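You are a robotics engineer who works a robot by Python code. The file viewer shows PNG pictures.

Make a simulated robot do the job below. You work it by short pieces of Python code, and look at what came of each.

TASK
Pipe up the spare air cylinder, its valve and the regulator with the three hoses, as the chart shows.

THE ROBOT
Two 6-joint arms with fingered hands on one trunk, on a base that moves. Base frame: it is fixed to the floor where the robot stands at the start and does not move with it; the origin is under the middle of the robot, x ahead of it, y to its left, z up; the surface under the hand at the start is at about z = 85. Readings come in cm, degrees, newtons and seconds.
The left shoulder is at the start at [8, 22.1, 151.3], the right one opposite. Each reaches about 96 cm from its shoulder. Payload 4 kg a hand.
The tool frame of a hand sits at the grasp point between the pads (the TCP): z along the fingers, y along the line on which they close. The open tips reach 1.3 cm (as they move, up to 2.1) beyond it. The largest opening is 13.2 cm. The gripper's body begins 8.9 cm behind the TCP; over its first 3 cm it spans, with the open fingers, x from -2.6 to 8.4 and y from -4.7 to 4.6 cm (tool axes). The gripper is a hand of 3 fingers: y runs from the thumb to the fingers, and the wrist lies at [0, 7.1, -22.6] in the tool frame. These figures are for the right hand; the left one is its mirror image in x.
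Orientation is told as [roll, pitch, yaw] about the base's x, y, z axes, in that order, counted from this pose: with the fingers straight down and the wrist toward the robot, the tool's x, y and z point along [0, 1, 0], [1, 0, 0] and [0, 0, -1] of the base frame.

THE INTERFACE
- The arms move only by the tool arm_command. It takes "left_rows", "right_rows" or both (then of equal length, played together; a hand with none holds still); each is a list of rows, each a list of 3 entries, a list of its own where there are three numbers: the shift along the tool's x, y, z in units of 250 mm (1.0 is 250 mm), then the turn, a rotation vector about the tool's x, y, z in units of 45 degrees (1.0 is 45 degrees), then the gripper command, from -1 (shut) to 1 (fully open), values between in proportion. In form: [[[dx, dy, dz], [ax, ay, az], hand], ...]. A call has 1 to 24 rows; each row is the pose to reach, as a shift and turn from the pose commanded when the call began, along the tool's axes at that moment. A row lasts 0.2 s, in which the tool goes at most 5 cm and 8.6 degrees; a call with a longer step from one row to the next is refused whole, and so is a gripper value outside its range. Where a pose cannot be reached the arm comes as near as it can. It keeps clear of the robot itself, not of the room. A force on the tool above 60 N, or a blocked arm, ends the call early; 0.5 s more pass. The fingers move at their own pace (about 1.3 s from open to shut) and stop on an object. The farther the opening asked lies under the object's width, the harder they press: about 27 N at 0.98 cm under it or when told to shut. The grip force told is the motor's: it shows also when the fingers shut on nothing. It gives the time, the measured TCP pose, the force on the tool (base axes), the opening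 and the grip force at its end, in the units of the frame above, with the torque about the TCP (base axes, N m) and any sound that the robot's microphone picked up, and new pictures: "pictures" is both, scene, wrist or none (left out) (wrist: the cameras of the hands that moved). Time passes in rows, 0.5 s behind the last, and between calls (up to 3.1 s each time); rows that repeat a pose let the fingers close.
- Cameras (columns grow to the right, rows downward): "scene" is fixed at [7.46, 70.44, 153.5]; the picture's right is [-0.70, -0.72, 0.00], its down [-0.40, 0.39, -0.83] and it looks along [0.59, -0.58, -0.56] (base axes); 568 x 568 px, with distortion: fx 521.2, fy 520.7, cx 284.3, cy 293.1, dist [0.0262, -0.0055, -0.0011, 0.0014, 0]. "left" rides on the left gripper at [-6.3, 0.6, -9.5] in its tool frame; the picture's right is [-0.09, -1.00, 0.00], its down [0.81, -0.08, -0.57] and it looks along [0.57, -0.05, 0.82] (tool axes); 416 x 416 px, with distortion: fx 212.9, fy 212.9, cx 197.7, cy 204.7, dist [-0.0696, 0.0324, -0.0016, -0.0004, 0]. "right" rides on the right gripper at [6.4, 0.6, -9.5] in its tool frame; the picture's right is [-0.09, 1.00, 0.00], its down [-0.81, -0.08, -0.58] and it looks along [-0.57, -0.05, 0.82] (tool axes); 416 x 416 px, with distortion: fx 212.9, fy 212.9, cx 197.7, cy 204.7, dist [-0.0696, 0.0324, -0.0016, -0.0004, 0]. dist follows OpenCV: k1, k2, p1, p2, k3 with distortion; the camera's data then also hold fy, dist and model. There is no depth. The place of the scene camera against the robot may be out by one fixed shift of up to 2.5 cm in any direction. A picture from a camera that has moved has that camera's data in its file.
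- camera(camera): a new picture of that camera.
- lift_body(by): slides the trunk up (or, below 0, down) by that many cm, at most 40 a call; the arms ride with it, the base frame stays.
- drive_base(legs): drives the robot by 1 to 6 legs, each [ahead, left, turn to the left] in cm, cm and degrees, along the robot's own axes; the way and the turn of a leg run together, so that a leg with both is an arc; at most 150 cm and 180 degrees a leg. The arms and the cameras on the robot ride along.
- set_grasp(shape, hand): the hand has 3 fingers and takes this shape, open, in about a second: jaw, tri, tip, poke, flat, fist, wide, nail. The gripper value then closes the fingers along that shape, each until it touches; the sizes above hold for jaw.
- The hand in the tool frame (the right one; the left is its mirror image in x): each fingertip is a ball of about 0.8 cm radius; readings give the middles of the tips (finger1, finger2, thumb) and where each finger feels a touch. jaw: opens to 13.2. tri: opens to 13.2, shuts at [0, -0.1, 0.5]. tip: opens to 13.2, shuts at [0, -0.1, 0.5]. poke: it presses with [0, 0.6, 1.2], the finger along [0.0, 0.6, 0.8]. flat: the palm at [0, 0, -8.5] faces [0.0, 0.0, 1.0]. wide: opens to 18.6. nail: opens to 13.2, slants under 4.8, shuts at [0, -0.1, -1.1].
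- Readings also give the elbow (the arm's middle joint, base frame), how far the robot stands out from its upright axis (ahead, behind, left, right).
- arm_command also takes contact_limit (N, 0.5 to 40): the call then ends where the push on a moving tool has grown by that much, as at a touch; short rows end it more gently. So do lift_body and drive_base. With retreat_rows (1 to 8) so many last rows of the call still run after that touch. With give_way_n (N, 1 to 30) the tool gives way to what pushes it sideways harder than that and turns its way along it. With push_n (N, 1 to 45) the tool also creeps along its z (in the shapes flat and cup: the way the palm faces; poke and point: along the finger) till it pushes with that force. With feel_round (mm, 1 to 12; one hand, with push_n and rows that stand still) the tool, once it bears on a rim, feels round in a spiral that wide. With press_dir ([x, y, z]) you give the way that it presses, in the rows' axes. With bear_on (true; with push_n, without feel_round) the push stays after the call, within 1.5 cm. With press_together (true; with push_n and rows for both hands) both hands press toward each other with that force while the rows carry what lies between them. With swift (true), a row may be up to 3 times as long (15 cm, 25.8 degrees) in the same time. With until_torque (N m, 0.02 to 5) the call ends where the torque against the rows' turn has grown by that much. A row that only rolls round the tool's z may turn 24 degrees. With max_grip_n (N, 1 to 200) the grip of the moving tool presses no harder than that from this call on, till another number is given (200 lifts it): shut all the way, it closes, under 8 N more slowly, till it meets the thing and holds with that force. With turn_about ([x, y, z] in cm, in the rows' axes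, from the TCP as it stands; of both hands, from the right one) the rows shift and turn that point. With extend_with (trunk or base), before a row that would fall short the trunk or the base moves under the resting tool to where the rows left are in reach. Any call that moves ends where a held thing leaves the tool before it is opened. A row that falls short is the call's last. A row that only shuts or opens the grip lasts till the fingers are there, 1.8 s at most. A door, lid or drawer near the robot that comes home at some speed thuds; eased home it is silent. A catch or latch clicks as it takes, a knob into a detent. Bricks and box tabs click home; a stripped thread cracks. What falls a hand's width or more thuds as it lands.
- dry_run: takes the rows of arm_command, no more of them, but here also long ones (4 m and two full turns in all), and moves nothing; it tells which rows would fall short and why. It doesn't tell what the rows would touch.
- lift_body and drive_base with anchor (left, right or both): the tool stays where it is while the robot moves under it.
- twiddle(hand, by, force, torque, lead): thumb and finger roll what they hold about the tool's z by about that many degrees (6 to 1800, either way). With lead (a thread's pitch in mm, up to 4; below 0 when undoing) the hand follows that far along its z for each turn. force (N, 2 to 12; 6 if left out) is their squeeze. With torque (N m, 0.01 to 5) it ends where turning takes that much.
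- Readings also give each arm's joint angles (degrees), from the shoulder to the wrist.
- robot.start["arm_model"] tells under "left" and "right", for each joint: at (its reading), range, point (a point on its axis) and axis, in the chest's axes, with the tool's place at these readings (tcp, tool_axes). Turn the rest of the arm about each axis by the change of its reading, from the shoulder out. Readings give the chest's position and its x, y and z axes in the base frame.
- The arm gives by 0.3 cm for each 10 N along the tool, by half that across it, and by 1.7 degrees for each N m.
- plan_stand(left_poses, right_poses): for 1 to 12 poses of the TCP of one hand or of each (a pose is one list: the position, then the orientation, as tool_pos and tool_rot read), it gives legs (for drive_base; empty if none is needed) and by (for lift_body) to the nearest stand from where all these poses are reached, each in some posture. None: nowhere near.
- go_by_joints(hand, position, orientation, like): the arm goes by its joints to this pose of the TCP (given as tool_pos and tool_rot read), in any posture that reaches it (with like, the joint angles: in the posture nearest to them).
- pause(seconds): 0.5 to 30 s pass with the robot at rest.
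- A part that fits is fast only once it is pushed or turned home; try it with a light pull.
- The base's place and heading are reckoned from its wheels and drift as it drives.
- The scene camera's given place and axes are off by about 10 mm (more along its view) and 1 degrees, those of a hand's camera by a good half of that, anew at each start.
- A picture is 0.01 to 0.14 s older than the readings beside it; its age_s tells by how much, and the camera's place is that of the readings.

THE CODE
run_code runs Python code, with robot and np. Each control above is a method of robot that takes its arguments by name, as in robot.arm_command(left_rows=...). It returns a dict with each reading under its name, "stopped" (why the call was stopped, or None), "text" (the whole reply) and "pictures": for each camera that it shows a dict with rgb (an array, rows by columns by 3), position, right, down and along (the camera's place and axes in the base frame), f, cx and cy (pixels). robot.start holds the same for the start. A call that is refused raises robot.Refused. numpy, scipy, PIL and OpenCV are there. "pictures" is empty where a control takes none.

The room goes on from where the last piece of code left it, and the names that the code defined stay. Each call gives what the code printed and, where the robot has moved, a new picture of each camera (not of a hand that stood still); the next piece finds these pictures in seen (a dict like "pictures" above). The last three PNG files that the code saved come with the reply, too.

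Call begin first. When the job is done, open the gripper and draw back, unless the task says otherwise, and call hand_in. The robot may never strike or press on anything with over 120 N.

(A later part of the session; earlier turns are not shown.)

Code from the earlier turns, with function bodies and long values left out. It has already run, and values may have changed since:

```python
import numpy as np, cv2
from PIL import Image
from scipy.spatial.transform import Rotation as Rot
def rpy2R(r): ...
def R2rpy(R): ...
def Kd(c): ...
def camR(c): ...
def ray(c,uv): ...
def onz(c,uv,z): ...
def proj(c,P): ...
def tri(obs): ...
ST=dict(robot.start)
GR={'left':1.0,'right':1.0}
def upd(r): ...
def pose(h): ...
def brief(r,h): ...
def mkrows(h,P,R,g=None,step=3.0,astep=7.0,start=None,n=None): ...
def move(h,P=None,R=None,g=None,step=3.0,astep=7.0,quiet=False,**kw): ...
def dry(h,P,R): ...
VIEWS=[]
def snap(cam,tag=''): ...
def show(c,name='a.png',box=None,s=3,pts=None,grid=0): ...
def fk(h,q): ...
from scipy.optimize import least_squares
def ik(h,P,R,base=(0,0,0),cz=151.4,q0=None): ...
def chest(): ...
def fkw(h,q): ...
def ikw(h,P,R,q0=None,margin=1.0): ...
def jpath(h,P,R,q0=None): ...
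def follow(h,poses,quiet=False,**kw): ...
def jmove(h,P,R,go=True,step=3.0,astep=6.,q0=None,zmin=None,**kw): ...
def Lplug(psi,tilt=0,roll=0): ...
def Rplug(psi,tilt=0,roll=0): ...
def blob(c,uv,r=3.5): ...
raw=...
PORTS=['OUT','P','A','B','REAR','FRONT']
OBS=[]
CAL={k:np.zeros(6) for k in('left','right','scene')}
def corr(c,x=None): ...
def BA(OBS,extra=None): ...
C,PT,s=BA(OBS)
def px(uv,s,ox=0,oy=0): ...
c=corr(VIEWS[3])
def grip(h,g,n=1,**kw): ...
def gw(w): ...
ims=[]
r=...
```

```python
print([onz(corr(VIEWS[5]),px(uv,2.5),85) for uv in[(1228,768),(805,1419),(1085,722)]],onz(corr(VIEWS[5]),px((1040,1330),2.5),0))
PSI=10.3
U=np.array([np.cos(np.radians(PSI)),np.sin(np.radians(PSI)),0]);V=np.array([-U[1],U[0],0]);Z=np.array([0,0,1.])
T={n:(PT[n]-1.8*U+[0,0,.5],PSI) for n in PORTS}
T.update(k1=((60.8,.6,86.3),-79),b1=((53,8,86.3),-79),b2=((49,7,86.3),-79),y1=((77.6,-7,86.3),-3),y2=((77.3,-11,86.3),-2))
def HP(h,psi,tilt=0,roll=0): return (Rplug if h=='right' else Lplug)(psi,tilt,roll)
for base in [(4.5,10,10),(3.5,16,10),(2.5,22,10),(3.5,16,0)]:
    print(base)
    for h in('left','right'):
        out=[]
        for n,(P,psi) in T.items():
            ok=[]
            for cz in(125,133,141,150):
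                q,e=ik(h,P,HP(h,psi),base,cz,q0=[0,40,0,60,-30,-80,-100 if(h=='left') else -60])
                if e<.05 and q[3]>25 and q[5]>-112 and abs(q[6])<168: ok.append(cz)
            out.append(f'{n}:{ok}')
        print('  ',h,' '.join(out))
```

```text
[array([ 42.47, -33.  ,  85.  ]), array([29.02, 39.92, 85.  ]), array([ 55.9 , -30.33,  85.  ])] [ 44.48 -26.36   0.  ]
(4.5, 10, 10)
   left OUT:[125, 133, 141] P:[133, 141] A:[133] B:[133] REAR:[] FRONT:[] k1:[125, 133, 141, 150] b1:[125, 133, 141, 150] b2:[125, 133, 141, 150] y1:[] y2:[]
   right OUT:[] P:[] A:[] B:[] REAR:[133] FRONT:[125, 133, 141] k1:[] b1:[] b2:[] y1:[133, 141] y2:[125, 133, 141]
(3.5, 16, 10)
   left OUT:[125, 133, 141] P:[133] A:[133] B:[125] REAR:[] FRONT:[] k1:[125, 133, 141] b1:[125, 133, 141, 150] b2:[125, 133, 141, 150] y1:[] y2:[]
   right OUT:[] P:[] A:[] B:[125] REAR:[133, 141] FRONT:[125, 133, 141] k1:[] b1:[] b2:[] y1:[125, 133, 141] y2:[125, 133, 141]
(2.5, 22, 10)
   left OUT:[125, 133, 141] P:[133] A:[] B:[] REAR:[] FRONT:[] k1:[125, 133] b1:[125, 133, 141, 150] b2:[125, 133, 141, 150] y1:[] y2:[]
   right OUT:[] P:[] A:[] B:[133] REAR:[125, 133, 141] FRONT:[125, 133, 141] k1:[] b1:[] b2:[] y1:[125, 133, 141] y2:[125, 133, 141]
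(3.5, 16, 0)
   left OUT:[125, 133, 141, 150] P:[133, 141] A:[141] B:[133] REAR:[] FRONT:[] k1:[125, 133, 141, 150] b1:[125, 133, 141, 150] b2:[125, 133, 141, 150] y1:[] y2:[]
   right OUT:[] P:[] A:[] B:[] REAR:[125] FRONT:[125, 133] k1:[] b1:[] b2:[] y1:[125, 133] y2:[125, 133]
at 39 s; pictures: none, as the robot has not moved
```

```python
for base in [(5.2,4,10),(4.6,7,10),(5.2,4,5),(4.6,7,5),(4.6,7,0)]:
    for cz in (132,137):
        print(base,cz)
        for n in ['OUT','P','A','B','k1','b1']:
            P,psi=T[n];print('   ',n,*ik('left',P,Lplug(psi),base,cz,q0=[0,40,0,60,-30,-80,-100]))
for P,R in [([52,-28,106],Rplug(50,30)),([50,-30,108],Rplug(60,35))]:
    jmove('right',P,R,go=False)
    print(ik('right',P,R,(0,0,0),135))
```

```text
(5.2, 4, 10) 132
    OUT [  10.72   49.5     0.     51.31  -39.26  -91.86 -105.02] 0.0
    P [  -6.58   48.02    0.     54.29  -41.08 -103.97  -92.94] 0.0
    A [ -10.95   49.89    0.     50.74  -40.8  -105.51  -88.44] 0.0
    B [ -15.19   52.89    0.     45.02  -40.08 -106.16  -83.31] 0.0
    k1 [ -42.05   25.06    0.     86.49  -26.22  -81.22 -140.02] 0.0
    b1 [ -39.14    9.88    0.    108.61  -24.41  -86.38 -145.4 ] 0.0
(5.2, 4, 10) 137
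    OUT [ 10.73  49.37   0.    43.23 -39.38 -85.5  -99.82] 0.0
    P [ -6.58  47.54   0.    46.85 -40.08 -97.96 -87.69] 0.0
    A [-10.96  49.8    0.    42.57 -39.63 -99.21 -82.99] 0.0
    B [-15.2   53.67   0.    35.17 -38.79 -99.15 -77.4 ] 0.0
    k1 [ -42.06   23.45    0.     80.49  -26.96  -74.43 -136.53] 0.0
    b1 [ -39.16    7.49    0.    102.93  -24.85  -79.04 -142.  ] 0.0
(4.6, 7, 10) 132
    OUT [   8.06   48.49    0.     53.22  -39.71  -94.22 -103.58] 0.0
    P [  -9.24   49.15    0.     52.15  -40.94 -104.92  -90.22] 0.0
    A [ -13.54   51.7     0.     47.26  -40.39 -105.91  -85.31] 0.0
    B [ -17.68   55.71    0.     39.52  -39.34 -105.68  -79.55] 0.0
    k1 [ -44.38   28.39    0.     81.13  -27.5   -80.4  -137.12] 0.0
    b1 [ -42.16   12.78    0.    104.71  -26.    -86.61 -142.55] 0.0
(4.6, 7, 10) 137
    OUT [  8.06  48.14   0.    45.55 -39.61 -88.04 -98.46] 0.0
    P [ -9.25  48.89   0.    44.3  -39.84 -98.75 -84.85] 0.0
    A [-13.55  52.09   0.    38.17 -39.15 -99.22 -79.6 ] 0.0
    B [-17.69  58.02   0.    26.56 -37.98 -97.36 -72.76] 0.0
    k1 [ -44.39   27.01    0.     74.91  -28.33  -73.69 -133.46] 0.0
    b1 [ -42.18   10.52    0.     99.03  -26.44  -79.48 -139.  ] 0.0
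(5.2, 4, 5) 132
    OUT [  16.74   45.72    0.     58.46  -39.21  -93.83 -107.92] 0.0
    P [  -1.06   43.9     0.     61.99  -41.71 -106.32  -95.78] 0.0
    A [  -5.58   45.43    0.     59.15  -41.62 -108.24  -91.46] 0.0
    B [  -9.96   47.85    0.     54.65  -41.08 -109.5   -86.64] 0.0
    k1 [ -37.82   22.16    0.     91.    -26.52  -82.99 -140.11] 0.0
    b1 [ -34.97    7.1     0.    112.21  -24.84  -87.42 -145.09] 0.0
(5.2, 4, 5) 137
    OUT [  16.74   44.89    0.     51.63  -39.13  -87.9  -103.1 ] 0.0
    P [  -1.06   42.8     0.     55.63  -40.53 -100.7   -90.74] 0.0
    A [  -5.58   44.53    0.     52.44  -40.25 -102.5   -86.3 ] 0.0
    B [  -9.96   47.34    0.     47.29  -39.57 -103.49  -81.32] 0.0
    k1 [ -37.83   20.37    0.     85.15  -27.16  -76.18 -136.59] 0.0
    b1 [ -34.99    4.6     0.    106.49  -25.23  -79.98 -141.58] 0.0
(4.6, 7, 5) 132
    OUT [  14.01   44.73    0.     60.29  -39.76  -96.17 -106.41] 0.0
    P [  -3.81   44.83    0.     60.27  -41.69 -107.5   -93.16] 0.0
    A [  -8.25   46.9     0.     56.38  -41.32 -109.    -88.51] 0.0
    B [ -12.53   50.01    0.     50.57  -40.47 -109.68  -83.27] 0.0
    k1 [ -40.2    25.43    0.     85.88  -27.78  -82.36 -137.28] 0.0
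    b1 [ -38.09   10.05    0.    108.39  -26.47  -87.83 -142.24] 0.0
(4.6, 7, 5) 137
    OUT [  14.01   43.77    0.     53.71  -39.49  -90.35 -101.6 ] 0.0
    P [  -3.82   43.85    0.     53.72  -40.39 -101.81  -88.05] 0.0
    A [  -8.26   46.24    0.     49.29  -39.86 -103.1   -83.25] 0.0
    B [ -12.53   49.93    0.     42.38  -38.9  -103.32  -77.77] 0.0
    k1 [ -40.22   23.85    0.     79.87  -28.48  -75.66 -133.62] 0.0
    b1 [ -38.11    7.67    0.    102.7   -26.84  -80.62 -138.59] 0.0
(4.6, 7, 0) 132
    OUT [  20.15   41.59    0.     66.08  -39.77  -97.5  -108.97] 0.0
    P [   1.8    41.13    0.     67.07  -42.37 -109.41  -95.82] 0.0
    A [  -2.79   42.89    0.     63.84  -42.18 -111.27  -91.31] 0.0
    B [  -7.2    45.51    0.     59.05  -41.52 -112.49  -86.34] 0.0
    k1 [ -35.9    22.49    0.     90.48  -28.03  -84.13 -137.5 ] 0.0
    b1 [ -33.87    7.25    0.    112.01  -26.86  -88.88 -142.02] 0.0
(4.6, 7, 0) 137
    OUT [  20.15   40.25    0.     60.1   -39.38  -91.85 -104.29] 0.0
    P [   1.8    39.72    0.     61.2   -40.92 -103.96  -90.77] 0.0
    A [  -2.79   41.67    0.     57.67  -40.55 -105.72  -86.17] 0.0
    B [  -7.21   44.62    0.     52.35  -39.75 -106.72  -81.09] 0.0
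    k1 [ -35.91   20.73    0.     84.61  -28.62  -77.42 -133.82] 0.0
    b1 [ -33.89    4.76    0.    106.29  -27.18  -81.56 -138.26] 0.0
q [  17.76   -4.6     0.    120.83    6.89  -68.34 -146.3 ] err 0.0 n 15 min [ 52.   -28.    95.96] max [ 62.25   7.99 106.  ]
(array([  17.68,   10.96,    0.  ,  135.66,    6.34,  -98.66, -142.81]), 0.0)
q [  27.89   -3.48    0.    121.35   25.71  -73.29 -162.02] err 0.0 n 17 min [ 50.   -30.    95.85] max [ 62.12   7.99 108.  ]
(array([  27.9 ,   12.75,    0.  ,  135.44,   24.95, -100.95, -149.19]), 0.0)
at 39 s; pictures: none, as the robot has not moved
```

```python
print(proj(corr(VIEWS[5]),[[15,0,85],[20,0,85],[25,0,85],[20,-10,85],[15,-15,85]]))
jmove('right',[54,-30,108],Rplug(50,30),zmin=94)
jmove('left',[58,28,104],Lplug(0,20),zmin=94)
r=upd(robot.drive_base(legs=[[5.0,4.0,0],[0,0,5]],contact_limit=10));print(r['text'])
```

```text
[[551.09 459.08]
 [520.91 441.44]
 [492.82 425.01]
 [546.31 410.67]
 [586.55 411.2 ]]
t 43.0 stop None right [ 54.   -30.15 108.17] [-29.7  -0.1 139.9] F [0.6 0.1 0.2] w 1.46 gf 0.1 J [  20.     0.     0.   120.2    8.2  -72.5 -147.8]
t 44.8 stop None left [ 57.69  27.98 104.22] [ 19.9   0.1 -90.3] F [-0.3 -0.3  1.5] w 13.18 gf 0.0 J [ -1.4   8.3   0.  106.1 -40.5 -94.  -92. ]
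time: 47.6
left_tool_pos: [60.1, 37.24, 104.18]
left_tool_rot: [19.7, -0.1, -85.3]
left_ft_force: [0.2, -0.1, 0.1]
left_ft_torque: [-0.04, -0.01, 0.0]
left_gripper_width: 13.18
left_grip_force: 0.1
left_shape: jaw
left_fingertips: [[-1.22, 7.49, 0.51], [1.19, 7.38, 0.57], [0.09, -7.46, 0.38]]
left_joint angles: [-1.4, 8.3, 0.0, 106.2, -40.3, -94.1, -92.2]
left_elbow: [20.38, 27.34, 114.88]
right_tool_pos: [61.68, -21.0, 108.12]
right_tool_rot: [-29.7, -0.2, 145.1]
right_ft_force: [0.4, -0.7, 0.5]
right_ft_torque: [-0.01, 0.01, 0.02]
right_gripper_width: 1.46
right_grip_force: 0.1
right_shape: jaw
right_fingertips: [[1.17, 1.52, 0.51], [-1.22, 1.58, 0.52], [0.06, -1.61, 0.4]]
right_joint angles: [20.0, 0.1, 0.0, 120.1, 8.1, -72.5, -147.8]
right_elbow: [18.65, -18.19, 114.1]
trunk travel left (down, up): [-76.6, 7.4]
robot x, y, heading: [5.6, 4.03, 5.2]
stands out: [60.1, 29.0, 36.7, 40.9]
chest position: [5.38, 4.08, 151.35]
chest axes: [[0.9959, 0.0907, -0.0019], [-0.0907, 0.9959, 0.0], [0.0018, 0.0001, 1.0]]
at 48 s; pictures: scene, right, left
```

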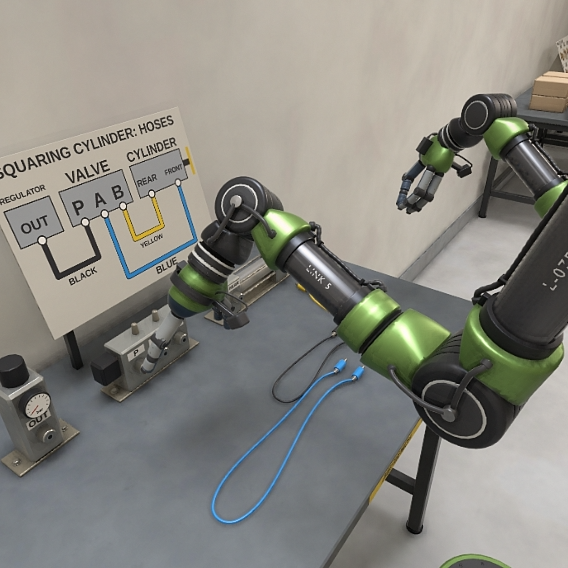

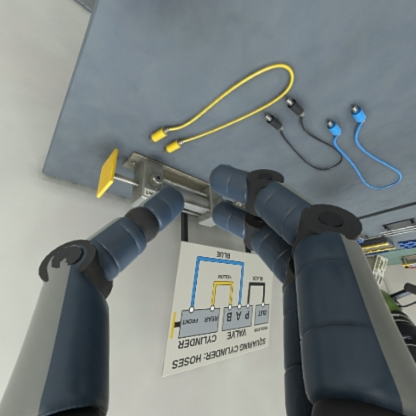

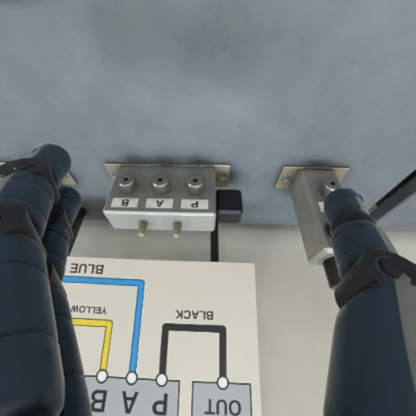

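```python
r=upd(robot.lift_body(by=-13,anchor='both'));brief(r,'left');brief(r,'right');print(ST['chest position'],ST['left_elbow'],ST['right_elbow'])
def look(h,tag=''):
    upd(robot.pause(seconds=.5));return snap(h,tag)
ids=[]
for P,R in [(PT['OUT']-8*U+1.5*Z,Lplug(PSI,5)),(PT['OUT']-12*U-7*V+4*Z,Lplug(PSI+25,10)),(PT['A']-7*U+1.5*Z,Lplug(PSI,0)),(PT['A']-10*U+7*V+4*Z,Lplug(PSI-35,5))]:
    if jmove('left',P,R,zmin=90.5) is not None: ids.append(look('left')['id'])
print(ids)
def mosaic(ids,name,s=2,f=None):
    ims=[show(VIEWS[i],None,s=s,grid=40,pts=(f(VIEWS[i]) if f else None)) for i in ids]
    if len(ims)%2: ims.append(np.zeros_like(ims[0]))
    Image.fromarray(np.vstack([np.hstack(ims[k:k+2]) for k in range(0,len(ims),2)])).save(name)
mosaic(ids,'a.png',f=lambda c:proj(corr(c),list(PT.values())))
```

```text
t 50.2 stop None left [ 60.25  37.13 104.21] [ 19.7  -0.1 -85.3] F [-0.5  0.1  0. ] w 13.18 gf 0.1 J [  -1.4   17.9    0.   117.6  -43.3 -109.8 -106.4]
t 50.2 stop None right [ 61.72 -21.08 108.1 ] [-29.7  -0.2 145. ] F [-0.3 -0.6 -0.4] w 1.46 gf 0.1 J [  20.    12.6    0.   130.9    7.8  -95.6 -144.5]
[5.55, 3.96, 138.38] [26.4, 27.68, 103.8] [26.58, -20.09, 102.51]
t 52.4 stop None left [63.07 56.12 91.78] [  5.   -0.3 -79.8] F [0.3 0.  0.3] w 13.18 gf 0.1 J [  18.3   29.5    0.    78.4  -37.4  -91.9 -108.1]
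t 54.7 stop None left [60.3  48.37 94.58] [ 10.3   0.  -54.4] F [ 0.   0.1 -0.5] w 13.18 gf 0.1 J [  10.    24.5    0.    90.6  -45.4 -113.9  -85.5]
t 57.9 stop None left [68.32 32.02 91.77] [  0.1   0.1 -79.7] F [ 0.4 -0.8 -1. ] w 13.18 gf 0.0 J [  -6.9   34.     0.    71.1  -41.8 -108.9  -90.7]
t 60.4 stop None left [64.09 38.56 94.78] [   4.9   -0.1 -114.9] F [ 0.5  0.8 -0.3] w 13.18 gf 0.1 J [   2.2   20.3    0.    98.   -30.5  -90.5 -128.3]
[18, 19, 20, 21]
at 61 s; pictures: scene, left, a.png
```

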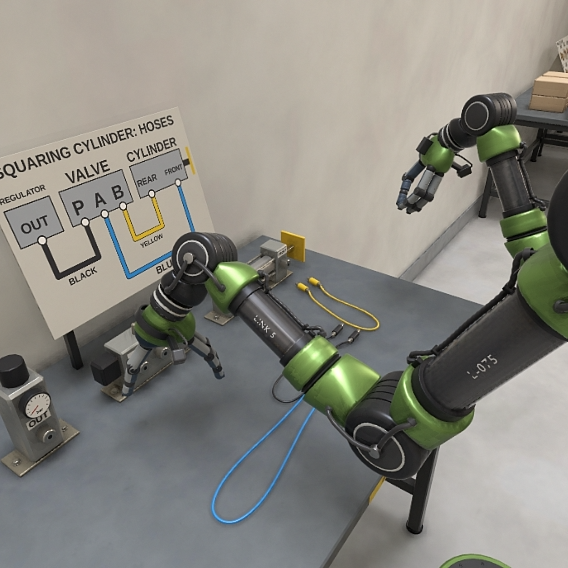

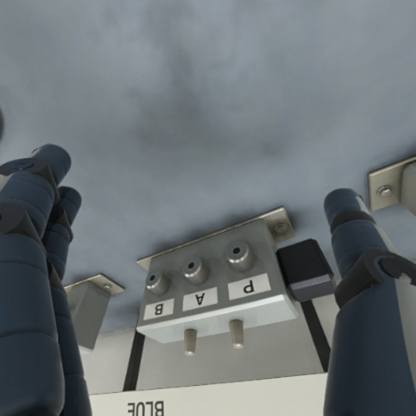

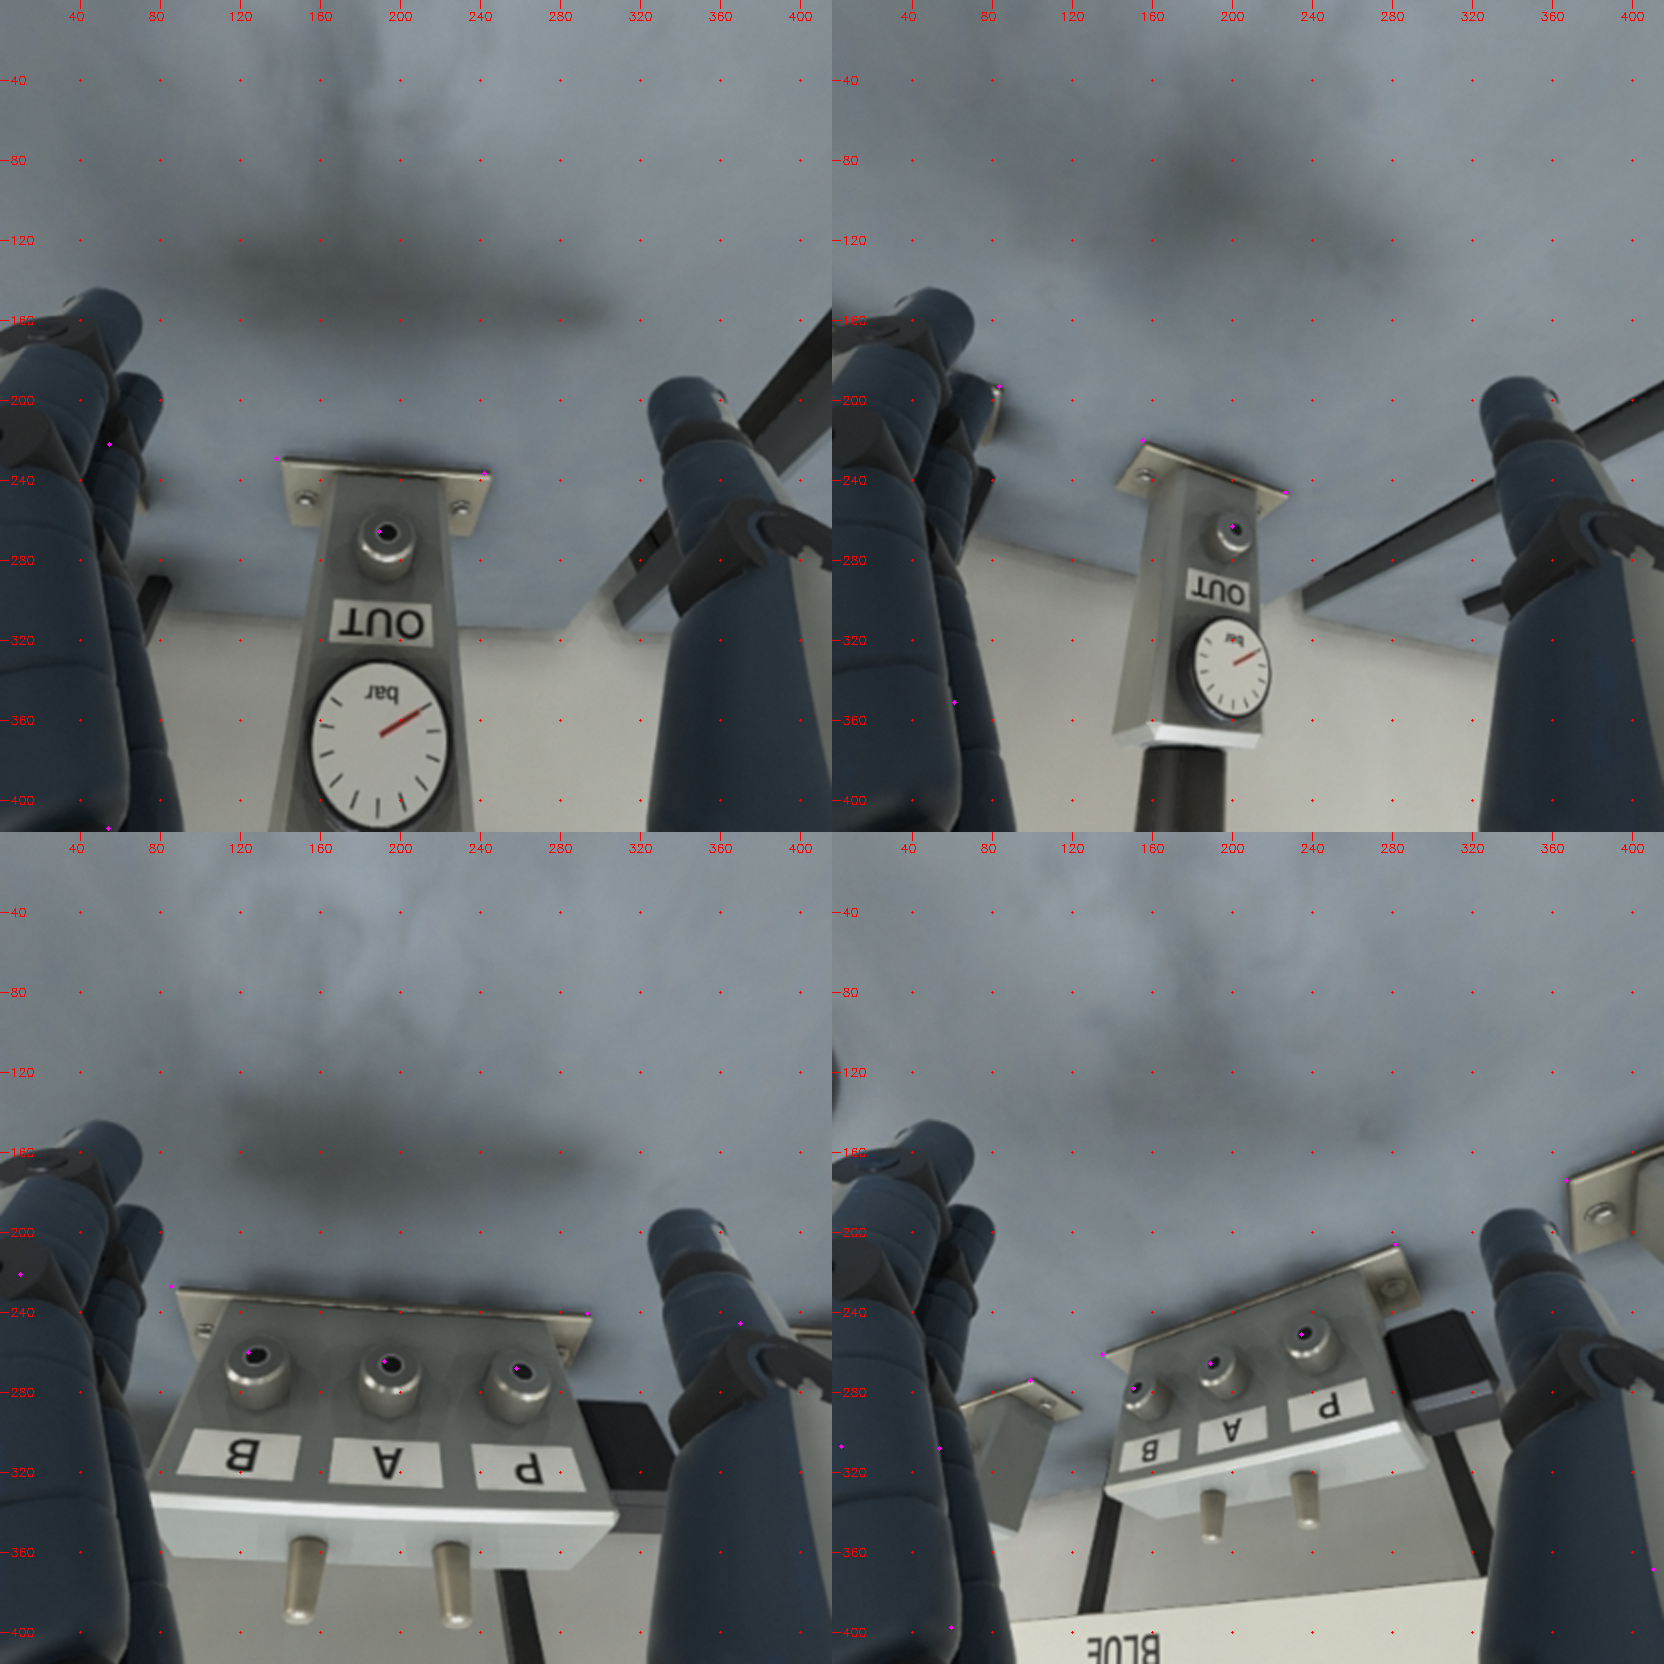

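```python
for v in VIEWS: v['stand']=0 if v['id']<18 else 1
STAND=1;OFF={0:np.zeros(4),1:np.zeros(4)};PIV=np.array([70,30,0.])
_snap=snap
def snap(cam,tag=''):
    c=_snap(cam,tag);c['stand']=STAND;return c
def toW(c,o):
    if c['cam']=='scene': return c
    Rz=Rot.from_euler('z',o[3],degrees=True).as_matrix();d=dict(c)
    d['position']=Rz@(np.array(c['position'])-PIV)+PIV+o[:3]
    for k in('right','down','along'): d[k]=Rz@np.array(c[k])
    return d
def toS(P,o=None):
    o=OFF[STAND] if o is None else o
    return Rot.from_euler('z',-o[3],degrees=True).as_matrix()@(P-PIV-o[:3])+PIV
def addobs(i,s,ox,oy,d,r=5.5):
    for n,uv in d.items():
        uv=px(uv,s,ox,oy);w=.5
        if n in PORTS:
            uv2=blob(VIEWS[i],uv,r)
            if np.linalg.norm(uv2-uv)<1.5: uv=uv2;w=1.5
            else: print('blob off',i,n,uv,uv2)
        if n.startswith('ch'): w=1
        OBS.append((i,n,uv,w))
addobs(18,2,0,0,dict(OUT=(387,532),rR=(283,459),rL=(493,475)),6)
addobs(19,2,832,0,dict(OUT=(1236,530),rR=(1145,443),rL=(1289,494)),4.5)
addobs(20,2,0,832,dict(B=(256,1356),A=(391,1364),P=(522,1372),vR=(177,1290),vL=(592,1319)),6.5)
addobs(21,2,832,832,dict(B=(1137,1388),A=(1214,1363),P=(1305,1333),vR=(1105,1354),vL=(1399,1248),rR=(1569,1181),cL=(1033,1381),chL=(1487,1577)),4.5)
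def BA():
    names=sorted({o[1] for o in OBS});cams=['left','right','scene'];sts=sorted(k for k in OFF if k);vs=sorted({o[0] for o in OBS})
    P0=[PT[m] if m in PT else tri([(toW(corr(VIEWS[i]),OFF[VIEWS[i]['stand']]),uv) for i,n,uv,w in OBS if n==m])[0] for m in names]
    n1=18+4*len(sts)
    byv={i:[o for o in OBS if o[0]==i] for i in vs}
    def unpack(x):
        C={k:x[6*j:6*j+6] for j,k in enumerate(cams)};O={0:np.zeros(4)};O.update({k:x[18+4*j:22+4*j] for j,k in enumerate(sts)})
        return C,O,dict(zip(names,x[n1:].reshape(-1,3)))
    def res(x):
        C,O,P=unpack(x);r=[]
        for i in vs:
            c=toW(corr(VIEWS[i],C[VIEWS[i]['cam']]),O[VIEWS[i]['stand']]);ob=byv[i]
            r+=list(((proj(c,[P[o[1]] for o in ob])-np.array([o[2] for o in ob]))*np.array([o[3] for o in ob])[:,None]).ravel())
        for k in cams: r+=list(C[k]/(np.array([.5]*3+[.6]*3) if k!='scene' else np.array([2]*3+[1]*3)))
        for k in sts: r+=list(O[k]/np.array([1.5,1.5,.1,1.5]))
        return np.array(r)
    s=least_squares(res,np.r_[np.concatenate([CAL[k] for k in cams]),np.concatenate([OFF[k] for k in sts]),np.ravel(P0)],loss='soft_l1')
    C,O,P=unpack(s.x);CAL.update(C);OFF.update(O);PT.update(P)
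    ob=[o for i in vs for o in byv[i]];r=s.fun[:2*len(ob)].reshape(-1,2);print('rms',np.sqrt((r**2).mean()).round(3),C,O)
    for o,e in zip(ob,r):
        if np.linalg.norm(e)>1.2: print('  outl',o[0],o[1],e/o[3])
    for n in PORTS: print(n,toS(PT[n]))
    return s
s=BA()
print('sd',np.sqrt(np.diag(np.linalg.inv(s.jac.T@s.jac)))[:18]*.5)
grip('left',gw(4.0))
jmove('left',[60,18,98],Lplug(-50,0),zmin=92)
jmove('left',[60.6,2.5,94],Lplug(-79,0),zmin=92)
c=look('left');show(c,'a.png',s=3,grid=20);print(c['id'])
```

```text
rms 6.136 {'left': array([-0.16, -0.08,  0.85, -0.43, -0.27, -0.27]), 'right': array([-0.14, -0.08,  0.11,  0.21,  0.26, -0.43]), 'scene': array([ 2.15, -0.57, -1.95,  0.04, -0.09,  0.05])} {0: array([0., 0., 0., 0.]), 1: array([ 0.05, -0.28, -0.05,  0.24])}
  outl 6 FRONT [1.19 0.  ]
  outl 21 chL [84.81 -3.01]
OUT [70.86 57.78 90.41]
P [74.33 38.5  90.49]
A [75.26 33.55 90.48]
B [76.16 28.6  90.5 ]
REAR [79.3  11.24 90.45]
FRONT [81.98 -6.38 90.64]
sd [0.06 0.07 0.07 0.1  0.12 0.09 0.1  0.12 0.09 0.15 0.13 0.1  0.61 0.58 0.25 0.29 0.31 0.27]
t 65.3 stop None left [59.89 17.93 98.09] [   0.1   -0.1 -140.1] F [-0.5 -0.2  1.1] w 3.93 gf 0.0 J [ -22.3   17.9    0.   107.7  -33.1  -99.2 -136.1]
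t 67.2 stop None left [60.75  2.45 93.84] [   0.     0.2 -168.7] F [-0.7  0.3 -0.5] w 3.93 gf 0.1 J [ -36.3   21.3    0.    94.9  -26.1  -84.7 -142.5]
22
at 68 s; pictures: scene, left, a.png
```

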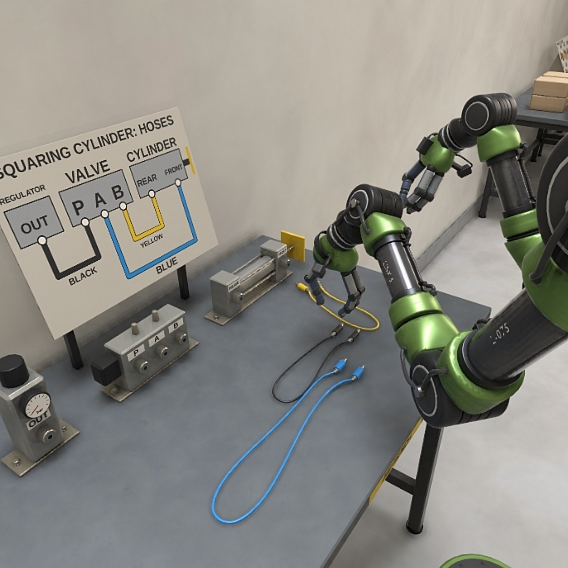

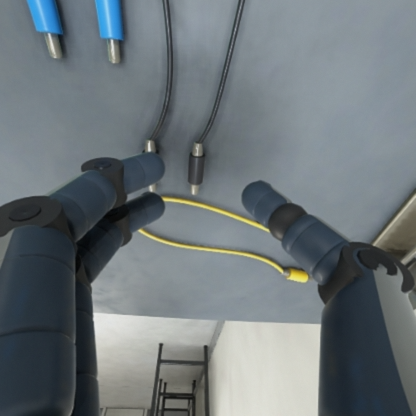

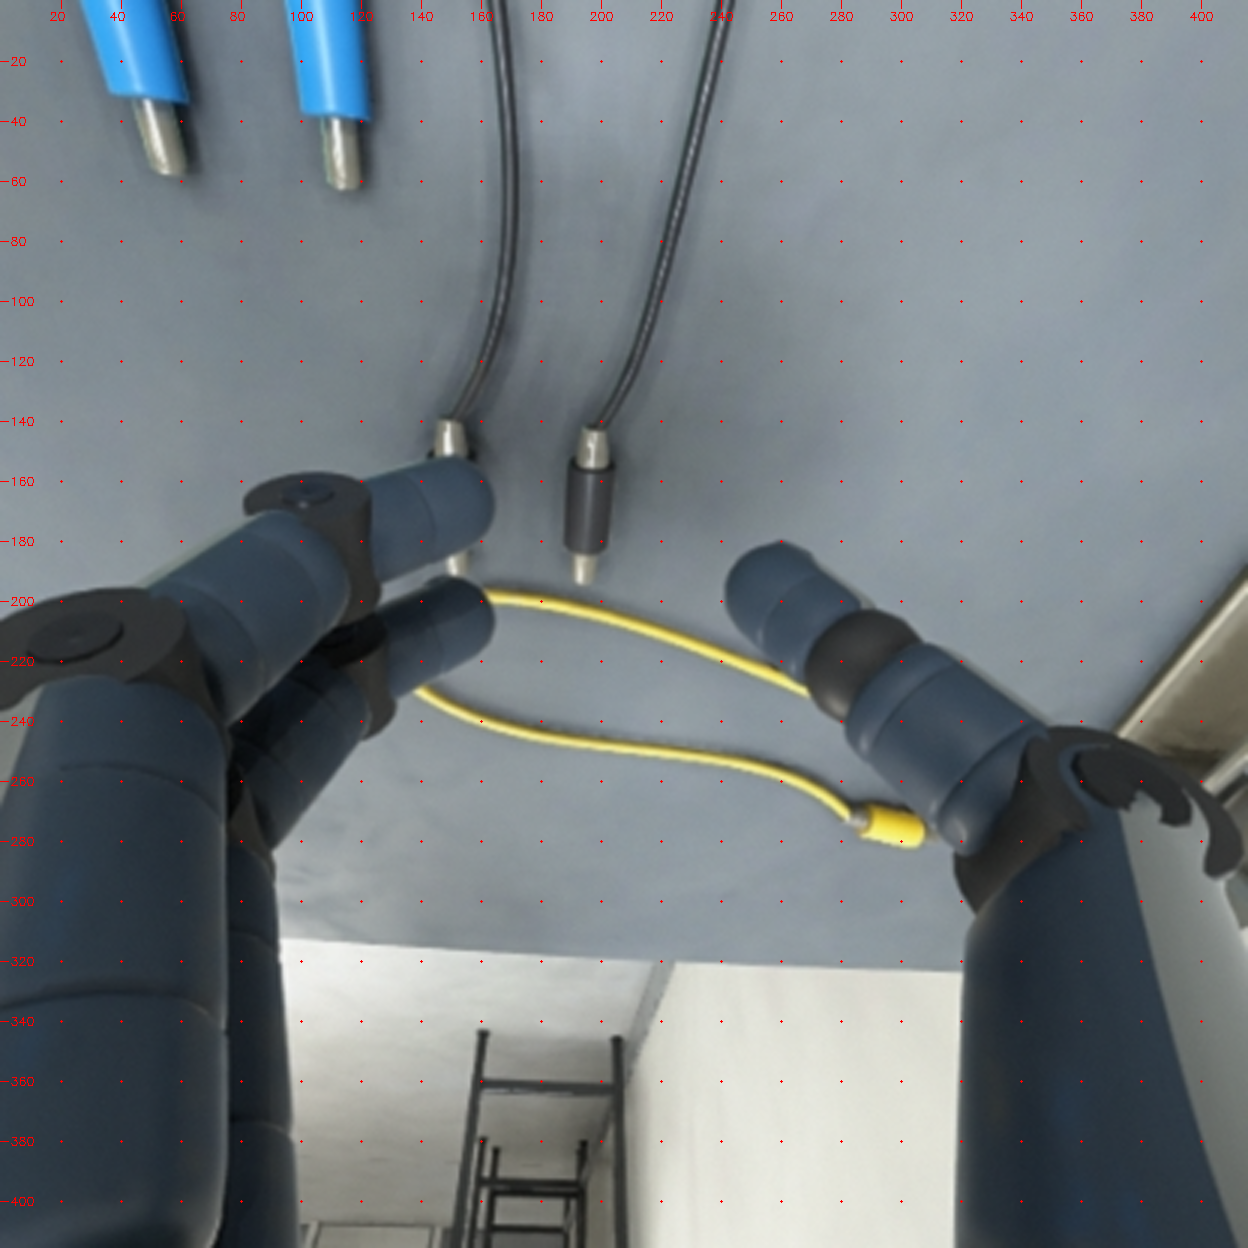

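```python
OBS=[o for o in OBS if not(o[0]==21 and o[1]=='chL')]
s=BA()
def hd(psi,th=0): 
    p,t=np.radians([psi,th]);return np.array([np.cos(p)*np.cos(t),np.sin(p)*np.cos(t),np.sin(t)])
DIM=dict(Ln=1.4,rn=.4,Ls=2.6,rs=.725,Lc=1.0)
def plugcurves(c,F,a):
    o=np.array(c['position']);e1=np.cross(a,F-o);e1/=np.linalg.norm(e1);e2=np.cross(a,e1)
    if e2@(o-F)<0:e2=-e2
    D=DIM;cv=[]
    t=np.linspace(0,2*np.pi,37)[:,None]
    for s_,r in[(D['Ln'],D['rn']*.7),(0,D['rs']),(-D['Ls'],D['rs']),(-D['Ls']-D['Lc'],.36)]:
        cv.append(F+a*s_+r*(np.cos(t)*e1+np.sin(t)*e2))
    for sg in(1,-1):
        for (s0,r0),(s1,r1) in[((D['Ln']-.15,D['rn']),(0,D['rn'])),((0,D['rs']),(-D['Ls'],D['rs'])),((-D['Ls'],.5),(-D['Ls']-D['Lc'],.36))]:
            cv.append(np.array([F+a*s0+sg*r0*e1,F+a*s1+sg*r1*e1]))
    return [proj(c,x) for x in cv]
def overlay(c,F,a,half=35,s=8,extra=(),both=True):
    cc=c if c.get('done') else corr(c)
    m=proj(cc,F-a*1.)[0];x0,y0=int(m[0]-half),int(m[1]-half)
    im=cv2.copyMakeBorder(c['rgb'],200,200,200,200,cv2.BORDER_CONSTANT)[y0+200:y0+200+2*half,x0+200:x0+200+2*half]
    o=cv2.resize(np.ascontiguousarray(im),None,fx=s,fy=s,interpolation=cv2.INTER_CUBIC);raw=o.copy()
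    for cv_ in list(plugcurves(cc,F,a))+[proj(cc,e) for e in extra]:
        p=((cv_-[x0,y0]+.5)*s-.5);cv2.polylines(o,[np.round(p*16).astype(np.int32)],False,(255,0,255),1,cv2.LINE_AA,4)
    for u in range((x0//10+1)*10,x0+2*half,10):
        X=int((u-x0+.5)*s-.5);cv2.line(raw,(X,0),(X,8),(255,0,0),1);cv2.putText(raw,str(u),(X-12,20),0,.4,(255,0,0),1)
        for v in range((y0//10+1)*10,y0+2*half,10): cv2.circle(raw,(X,int((v-y0+.5)*s-.5)),1,(255,0,0),-1)
    for v in range((y0//10+1)*10,y0+2*half,10):
        Y=int((v-y0+.5)*s-.5);cv2.line(raw,(0,Y),(8,Y),(255,0,0),1);cv2.putText(raw,str(v),(10,Y+4),0,.4,(255,0,0),1)
    return np.vstack([raw,o]) if both else o
def inS(c):
    d=toW(corr(c),OFF[c['stand']]);o=OFF[STAND];Rz=Rot.from_euler('z',-o[3],degrees=True).as_matrix();d=dict(d)
    d['position']=toS(np.array(d['position']))
    for k in('right','down','along'): d[k]=Rz@np.array(d[k])
    d['done']=1;return d
c22,c6,c11=inS(VIEWS[22]),inS(VIEWS[6]),inS(VIEWS[11])
tip=tri([(c22,px((584,581),3)),(c6,(216.6,63.8))]);end=tri([(c22,px((595,430),3)),(c6,(266.3,58.3)),(c11,px((255,886),2,0,832))]);print(tip,end,np.linalg.norm(tip[0]-end[0]))
a=tip[0]-end[0];psi=np.degrees(np.arctan2(a[1],a[0]));print(psi);a=hd(psi);F=(tip[0]+end[0])/2+a*1.1
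Image.fromarray(np.hstack([overlay(c,F,a,half=40,s=7) for c in(c22,c6,c11)])).save('a.png')
```

```text
rms 0.357 {'left': array([-0.11, -0.01,  0.86, -0.36, -0.35, -0.19]), 'right': array([-0.12, -0.05,  0.07,  0.23,  0.28, -0.43]), 'scene': array([ 1.91, -0.66, -1.98, -0.  ,  0.04,  0.05])} {0: array([0., 0., 0., 0.]), 1: array([ 0.02, -0.27, -0.06, -0.02])}
  outl 6 FRONT [ 1.16 -0.01]
OUT [70.82 57.79 90.46]
P [74.33 38.51 90.54]
A [75.25 33.58 90.53]
B [76.17 28.64 90.55]
REAR [79.37 11.28 90.5 ]
FRONT [82.12 -6.32 90.7 ]
(array([61.53, -2.39, 85.53]), [array([-0.37, -0.27]), array([-0.15,  0.46])]) (array([60.41,  2.46, 85.86]), [array([-0.79, -0.25]), array([-0.58,  0.02]), array([0.59, 1.6 ])]) 4.991566701183794
-77.05166713453303
at 68 s; pictures: a.png
```

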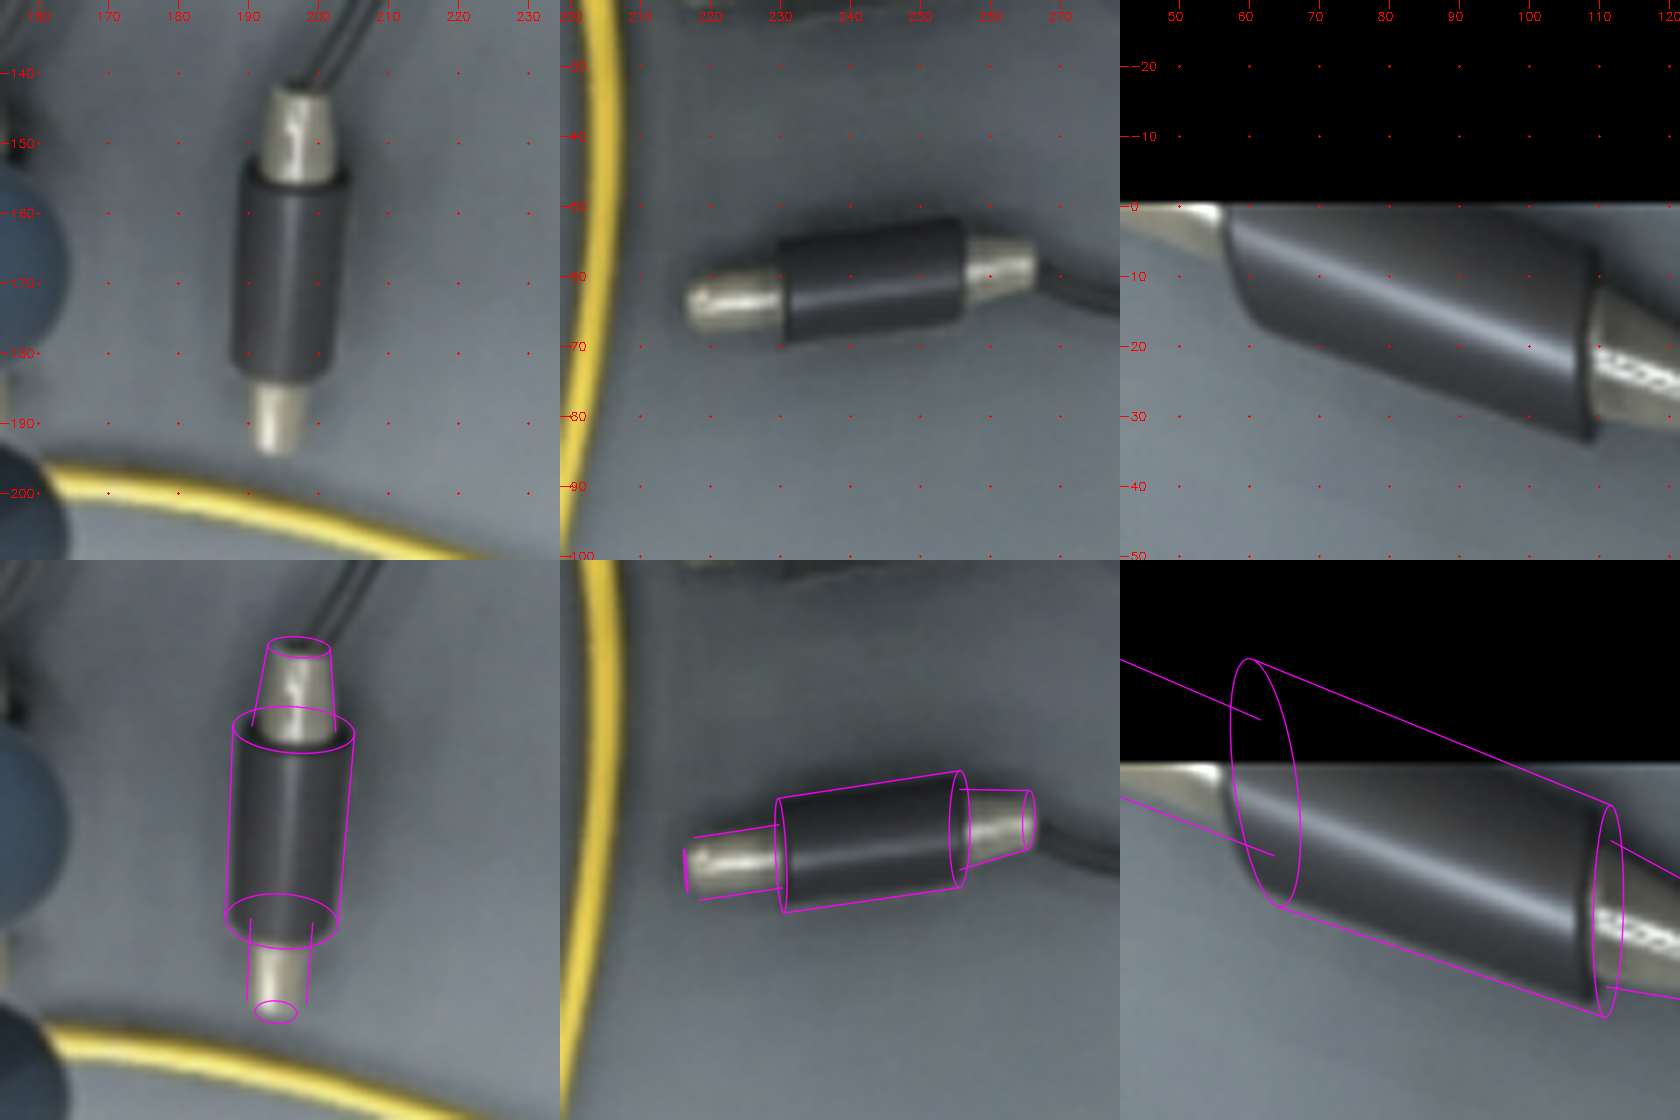

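```python
DIM['rs']=.7
def goto(h,P,R,tol=.06,**kw):
    r=move(h,P,R,quiet=True,**kw)
    for _ in range(2):
        p,Rc=pose(h)
        if r['stopped'] or (np.linalg.norm(p-P)<tol and Rot.from_matrix(Rc.T@R).magnitude()<.005): break
        r=move(h,P,R,quiet=True,**kw)
    brief(r,h);return r
Fk,pk=F.copy(),-77.7
G=Fk-hd(pk)*1.9;G[2]=88.2
grip('left',gw(2.3))
goto('left',G,Lplug(pk))
c=look('left');Image.fromarray(overlay(c,Fk,hd(pk),half=60,s=5,both=False)).save('a.png')
G[2]=85.9
r=move('left',G,Lplug(pk),step=.3,contact_limit=3);print(r['text'])
c=look('left');Image.fromarray(overlay(c,Fk,hd(pk),half=60,s=6)).save('b.png')
```

```text
t 71.0 stop None left [60.85  0.68 88.25] [   0.2    0.1 -167.9] F [-0.3  0.2  0.7] w 2.23 gf 0.1 J [ -38.    20.5    0.    86.4  -27.7  -77.4 -136.1]
t 73.6 stop stopped in row 8 (left hand): the force on the tool changed by as much as was asked; the commanded pose now lies on the row's line, as far along as the tool got left [60.76  0.77 86.5 ] [   0.1    0.  -167.4] F [0.7 0.2 0.9] w 2.24 gf 0.2 J [ -37.9   20.2    0.    83.9  -28.2  -75.3 -134.5]
time: 73.6
left_tool_pos: [60.76, 0.77, 86.5]
left_tool_rot: [0.1, 0.0, -167.4]
left_ft_force: [0.7, 0.2, 0.9]
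left_ft_torque: [0.01, 0.01, -0.02]
left_gripper_width: 2.24
left_grip_force: 0.2
left_shape: jaw
left_fingertips: [[-1.22, 1.96, 0.49], [1.18, 2.06, 0.47], [0.05, -1.95, 0.38]]
left_joint angles: [-37.9, 20.2, 0.0, 83.9, -28.2, -75.3, -134.5]
left_elbow: [25.08, 17.47, 104.5]
right_tool_pos: [61.65, -21.16, 108.02]
right_tool_rot: [-29.8, -0.1, 144.9]
right_ft_force: [0.3, 0.4, 0.3]
right_ft_torque: [0.01, 0.0, 0.01]
right_gripper_width: 1.46
right_grip_force: 0.0
right_shape: jaw
right_fingertips: [[1.17, 1.52, 0.51], [-1.22, 1.58, 0.52], [0.06, -1.61, 0.4]]
right_joint angles: [20.0, 12.6, 0.0, 130.8, 7.8, -95.5, -144.5]
right_elbow: [26.58, -20.09, 102.51]
left joints allow a turn about the tool's z of: [30.0, -80.0]
trunk travel left (down, up): [-63.6, 20.4]
robot x, y, heading: [5.61, 4.03, 5.2]
stands out: [61.6, 29.0, 32.0, 41.0]
chest position: [5.38, 3.91, 138.28]
chest axes: [[0.9959, 0.09, -0.0025], [-0.09, 0.9959, 0.0011], [0.0026, -0.0009, 1.0]]
stopped in row 8 (left hand): the force on the tool changed by as much as was asked; the commanded pose now lies on the row's line, as far along as the tool got
at 74 s; pictures: scene, left, a.png, b.png
```

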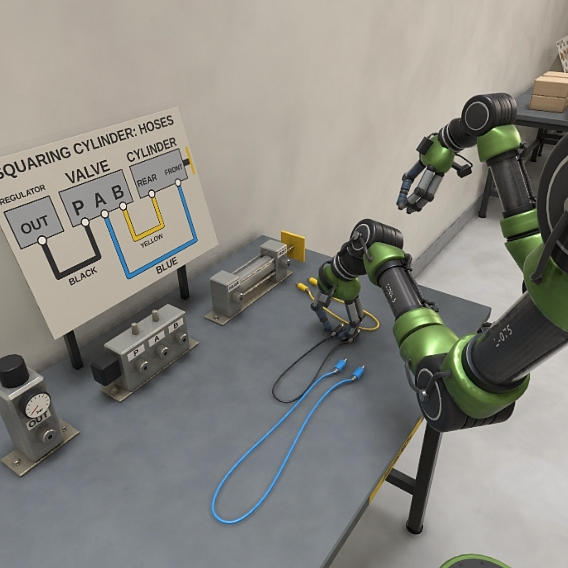

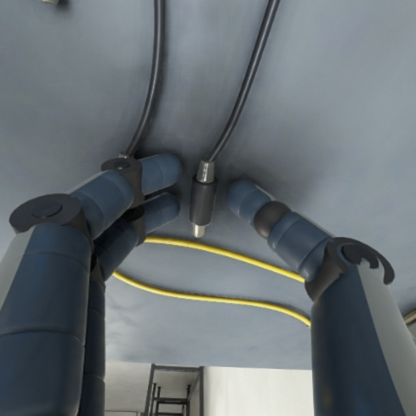

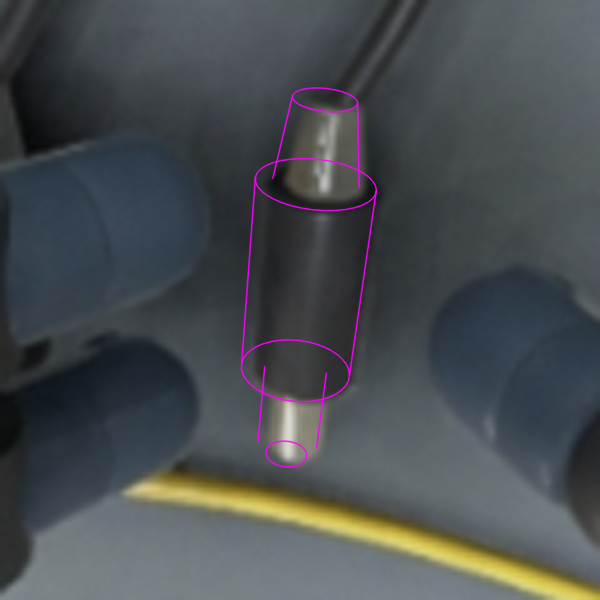

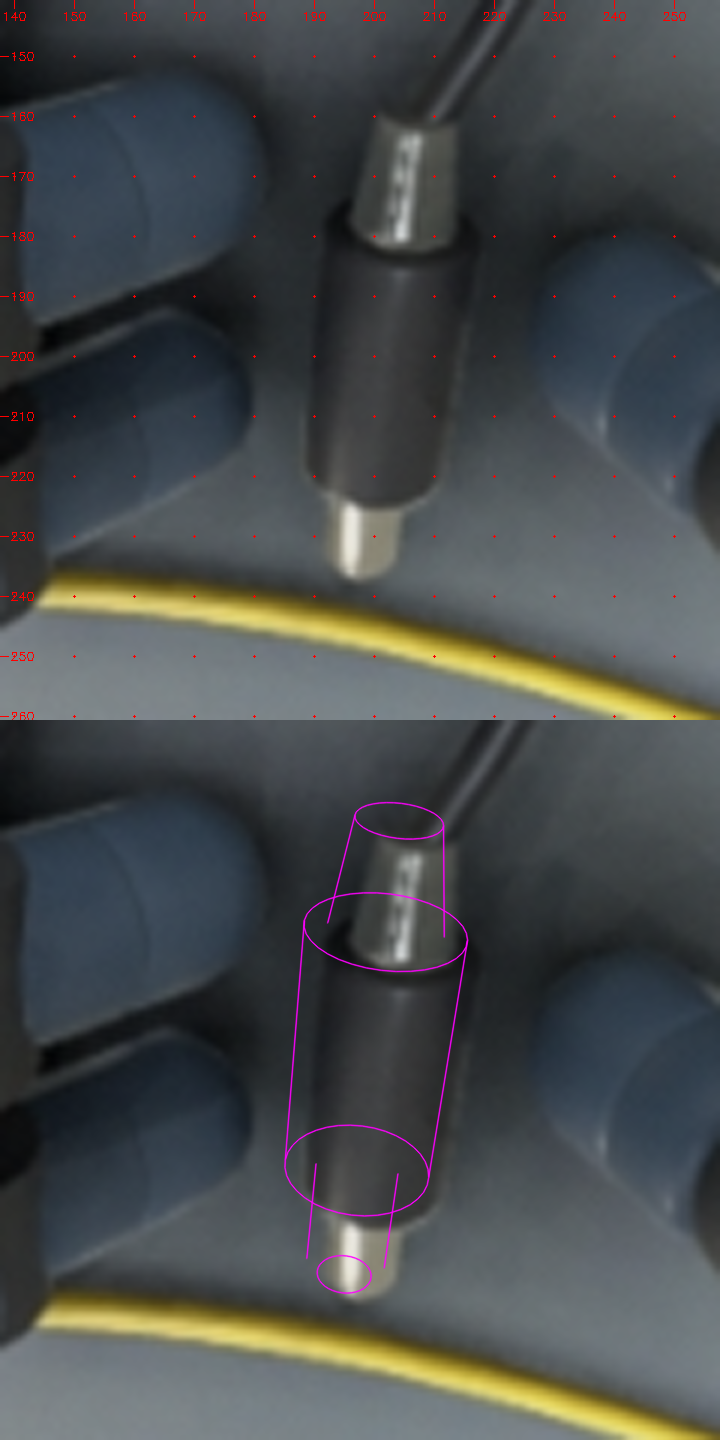

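```python
r=grip('left',gw(1.9));brief(r,'left')
r=upd(robot.arm_command(left_rows=[[[0,0,0],[0,0,0],GR['left']]]*6,push_n=3));brief(r,'left');print(r['left_mean force'],r['left_ft_torque'],[l for l in r['text'].split('\n') if 'touch' in l or 'push' in l])
c=look('left');Image.fromarray(overlay(c,Fk,hd(pk),half=110,s=4,both=False)).save('b.png')
cr=snap('right');show(cr,'a.png',(200,60,380,200),s=6)
```

```text
t 75.0 stop None left [60.74  0.77 86.5 ] [   0.1    0.1 -167.4] F [0.3 0.2 0.2] w 1.78 gf 0.1 J [ -37.9   20.2    0.    83.9  -28.2  -75.2 -134.4]
t 76.8 stop None left [60.75  0.8  86.49] [   0.1    0.2 -167.4] F [1.  0.7 4.3] w 1.88 gf 0.0 J [ -38.    20.1    0.    84.   -28.4  -75.  -134.3]
[-0.08, 0.33, 3.14] [0.04, -0.05, -0.01] ['left_touch: [-, [0.98, 1.62, 1.5], [-0.07, -1.97, 1.52]]']
at 77 s; pictures: scene, left, b.png, a.png
```

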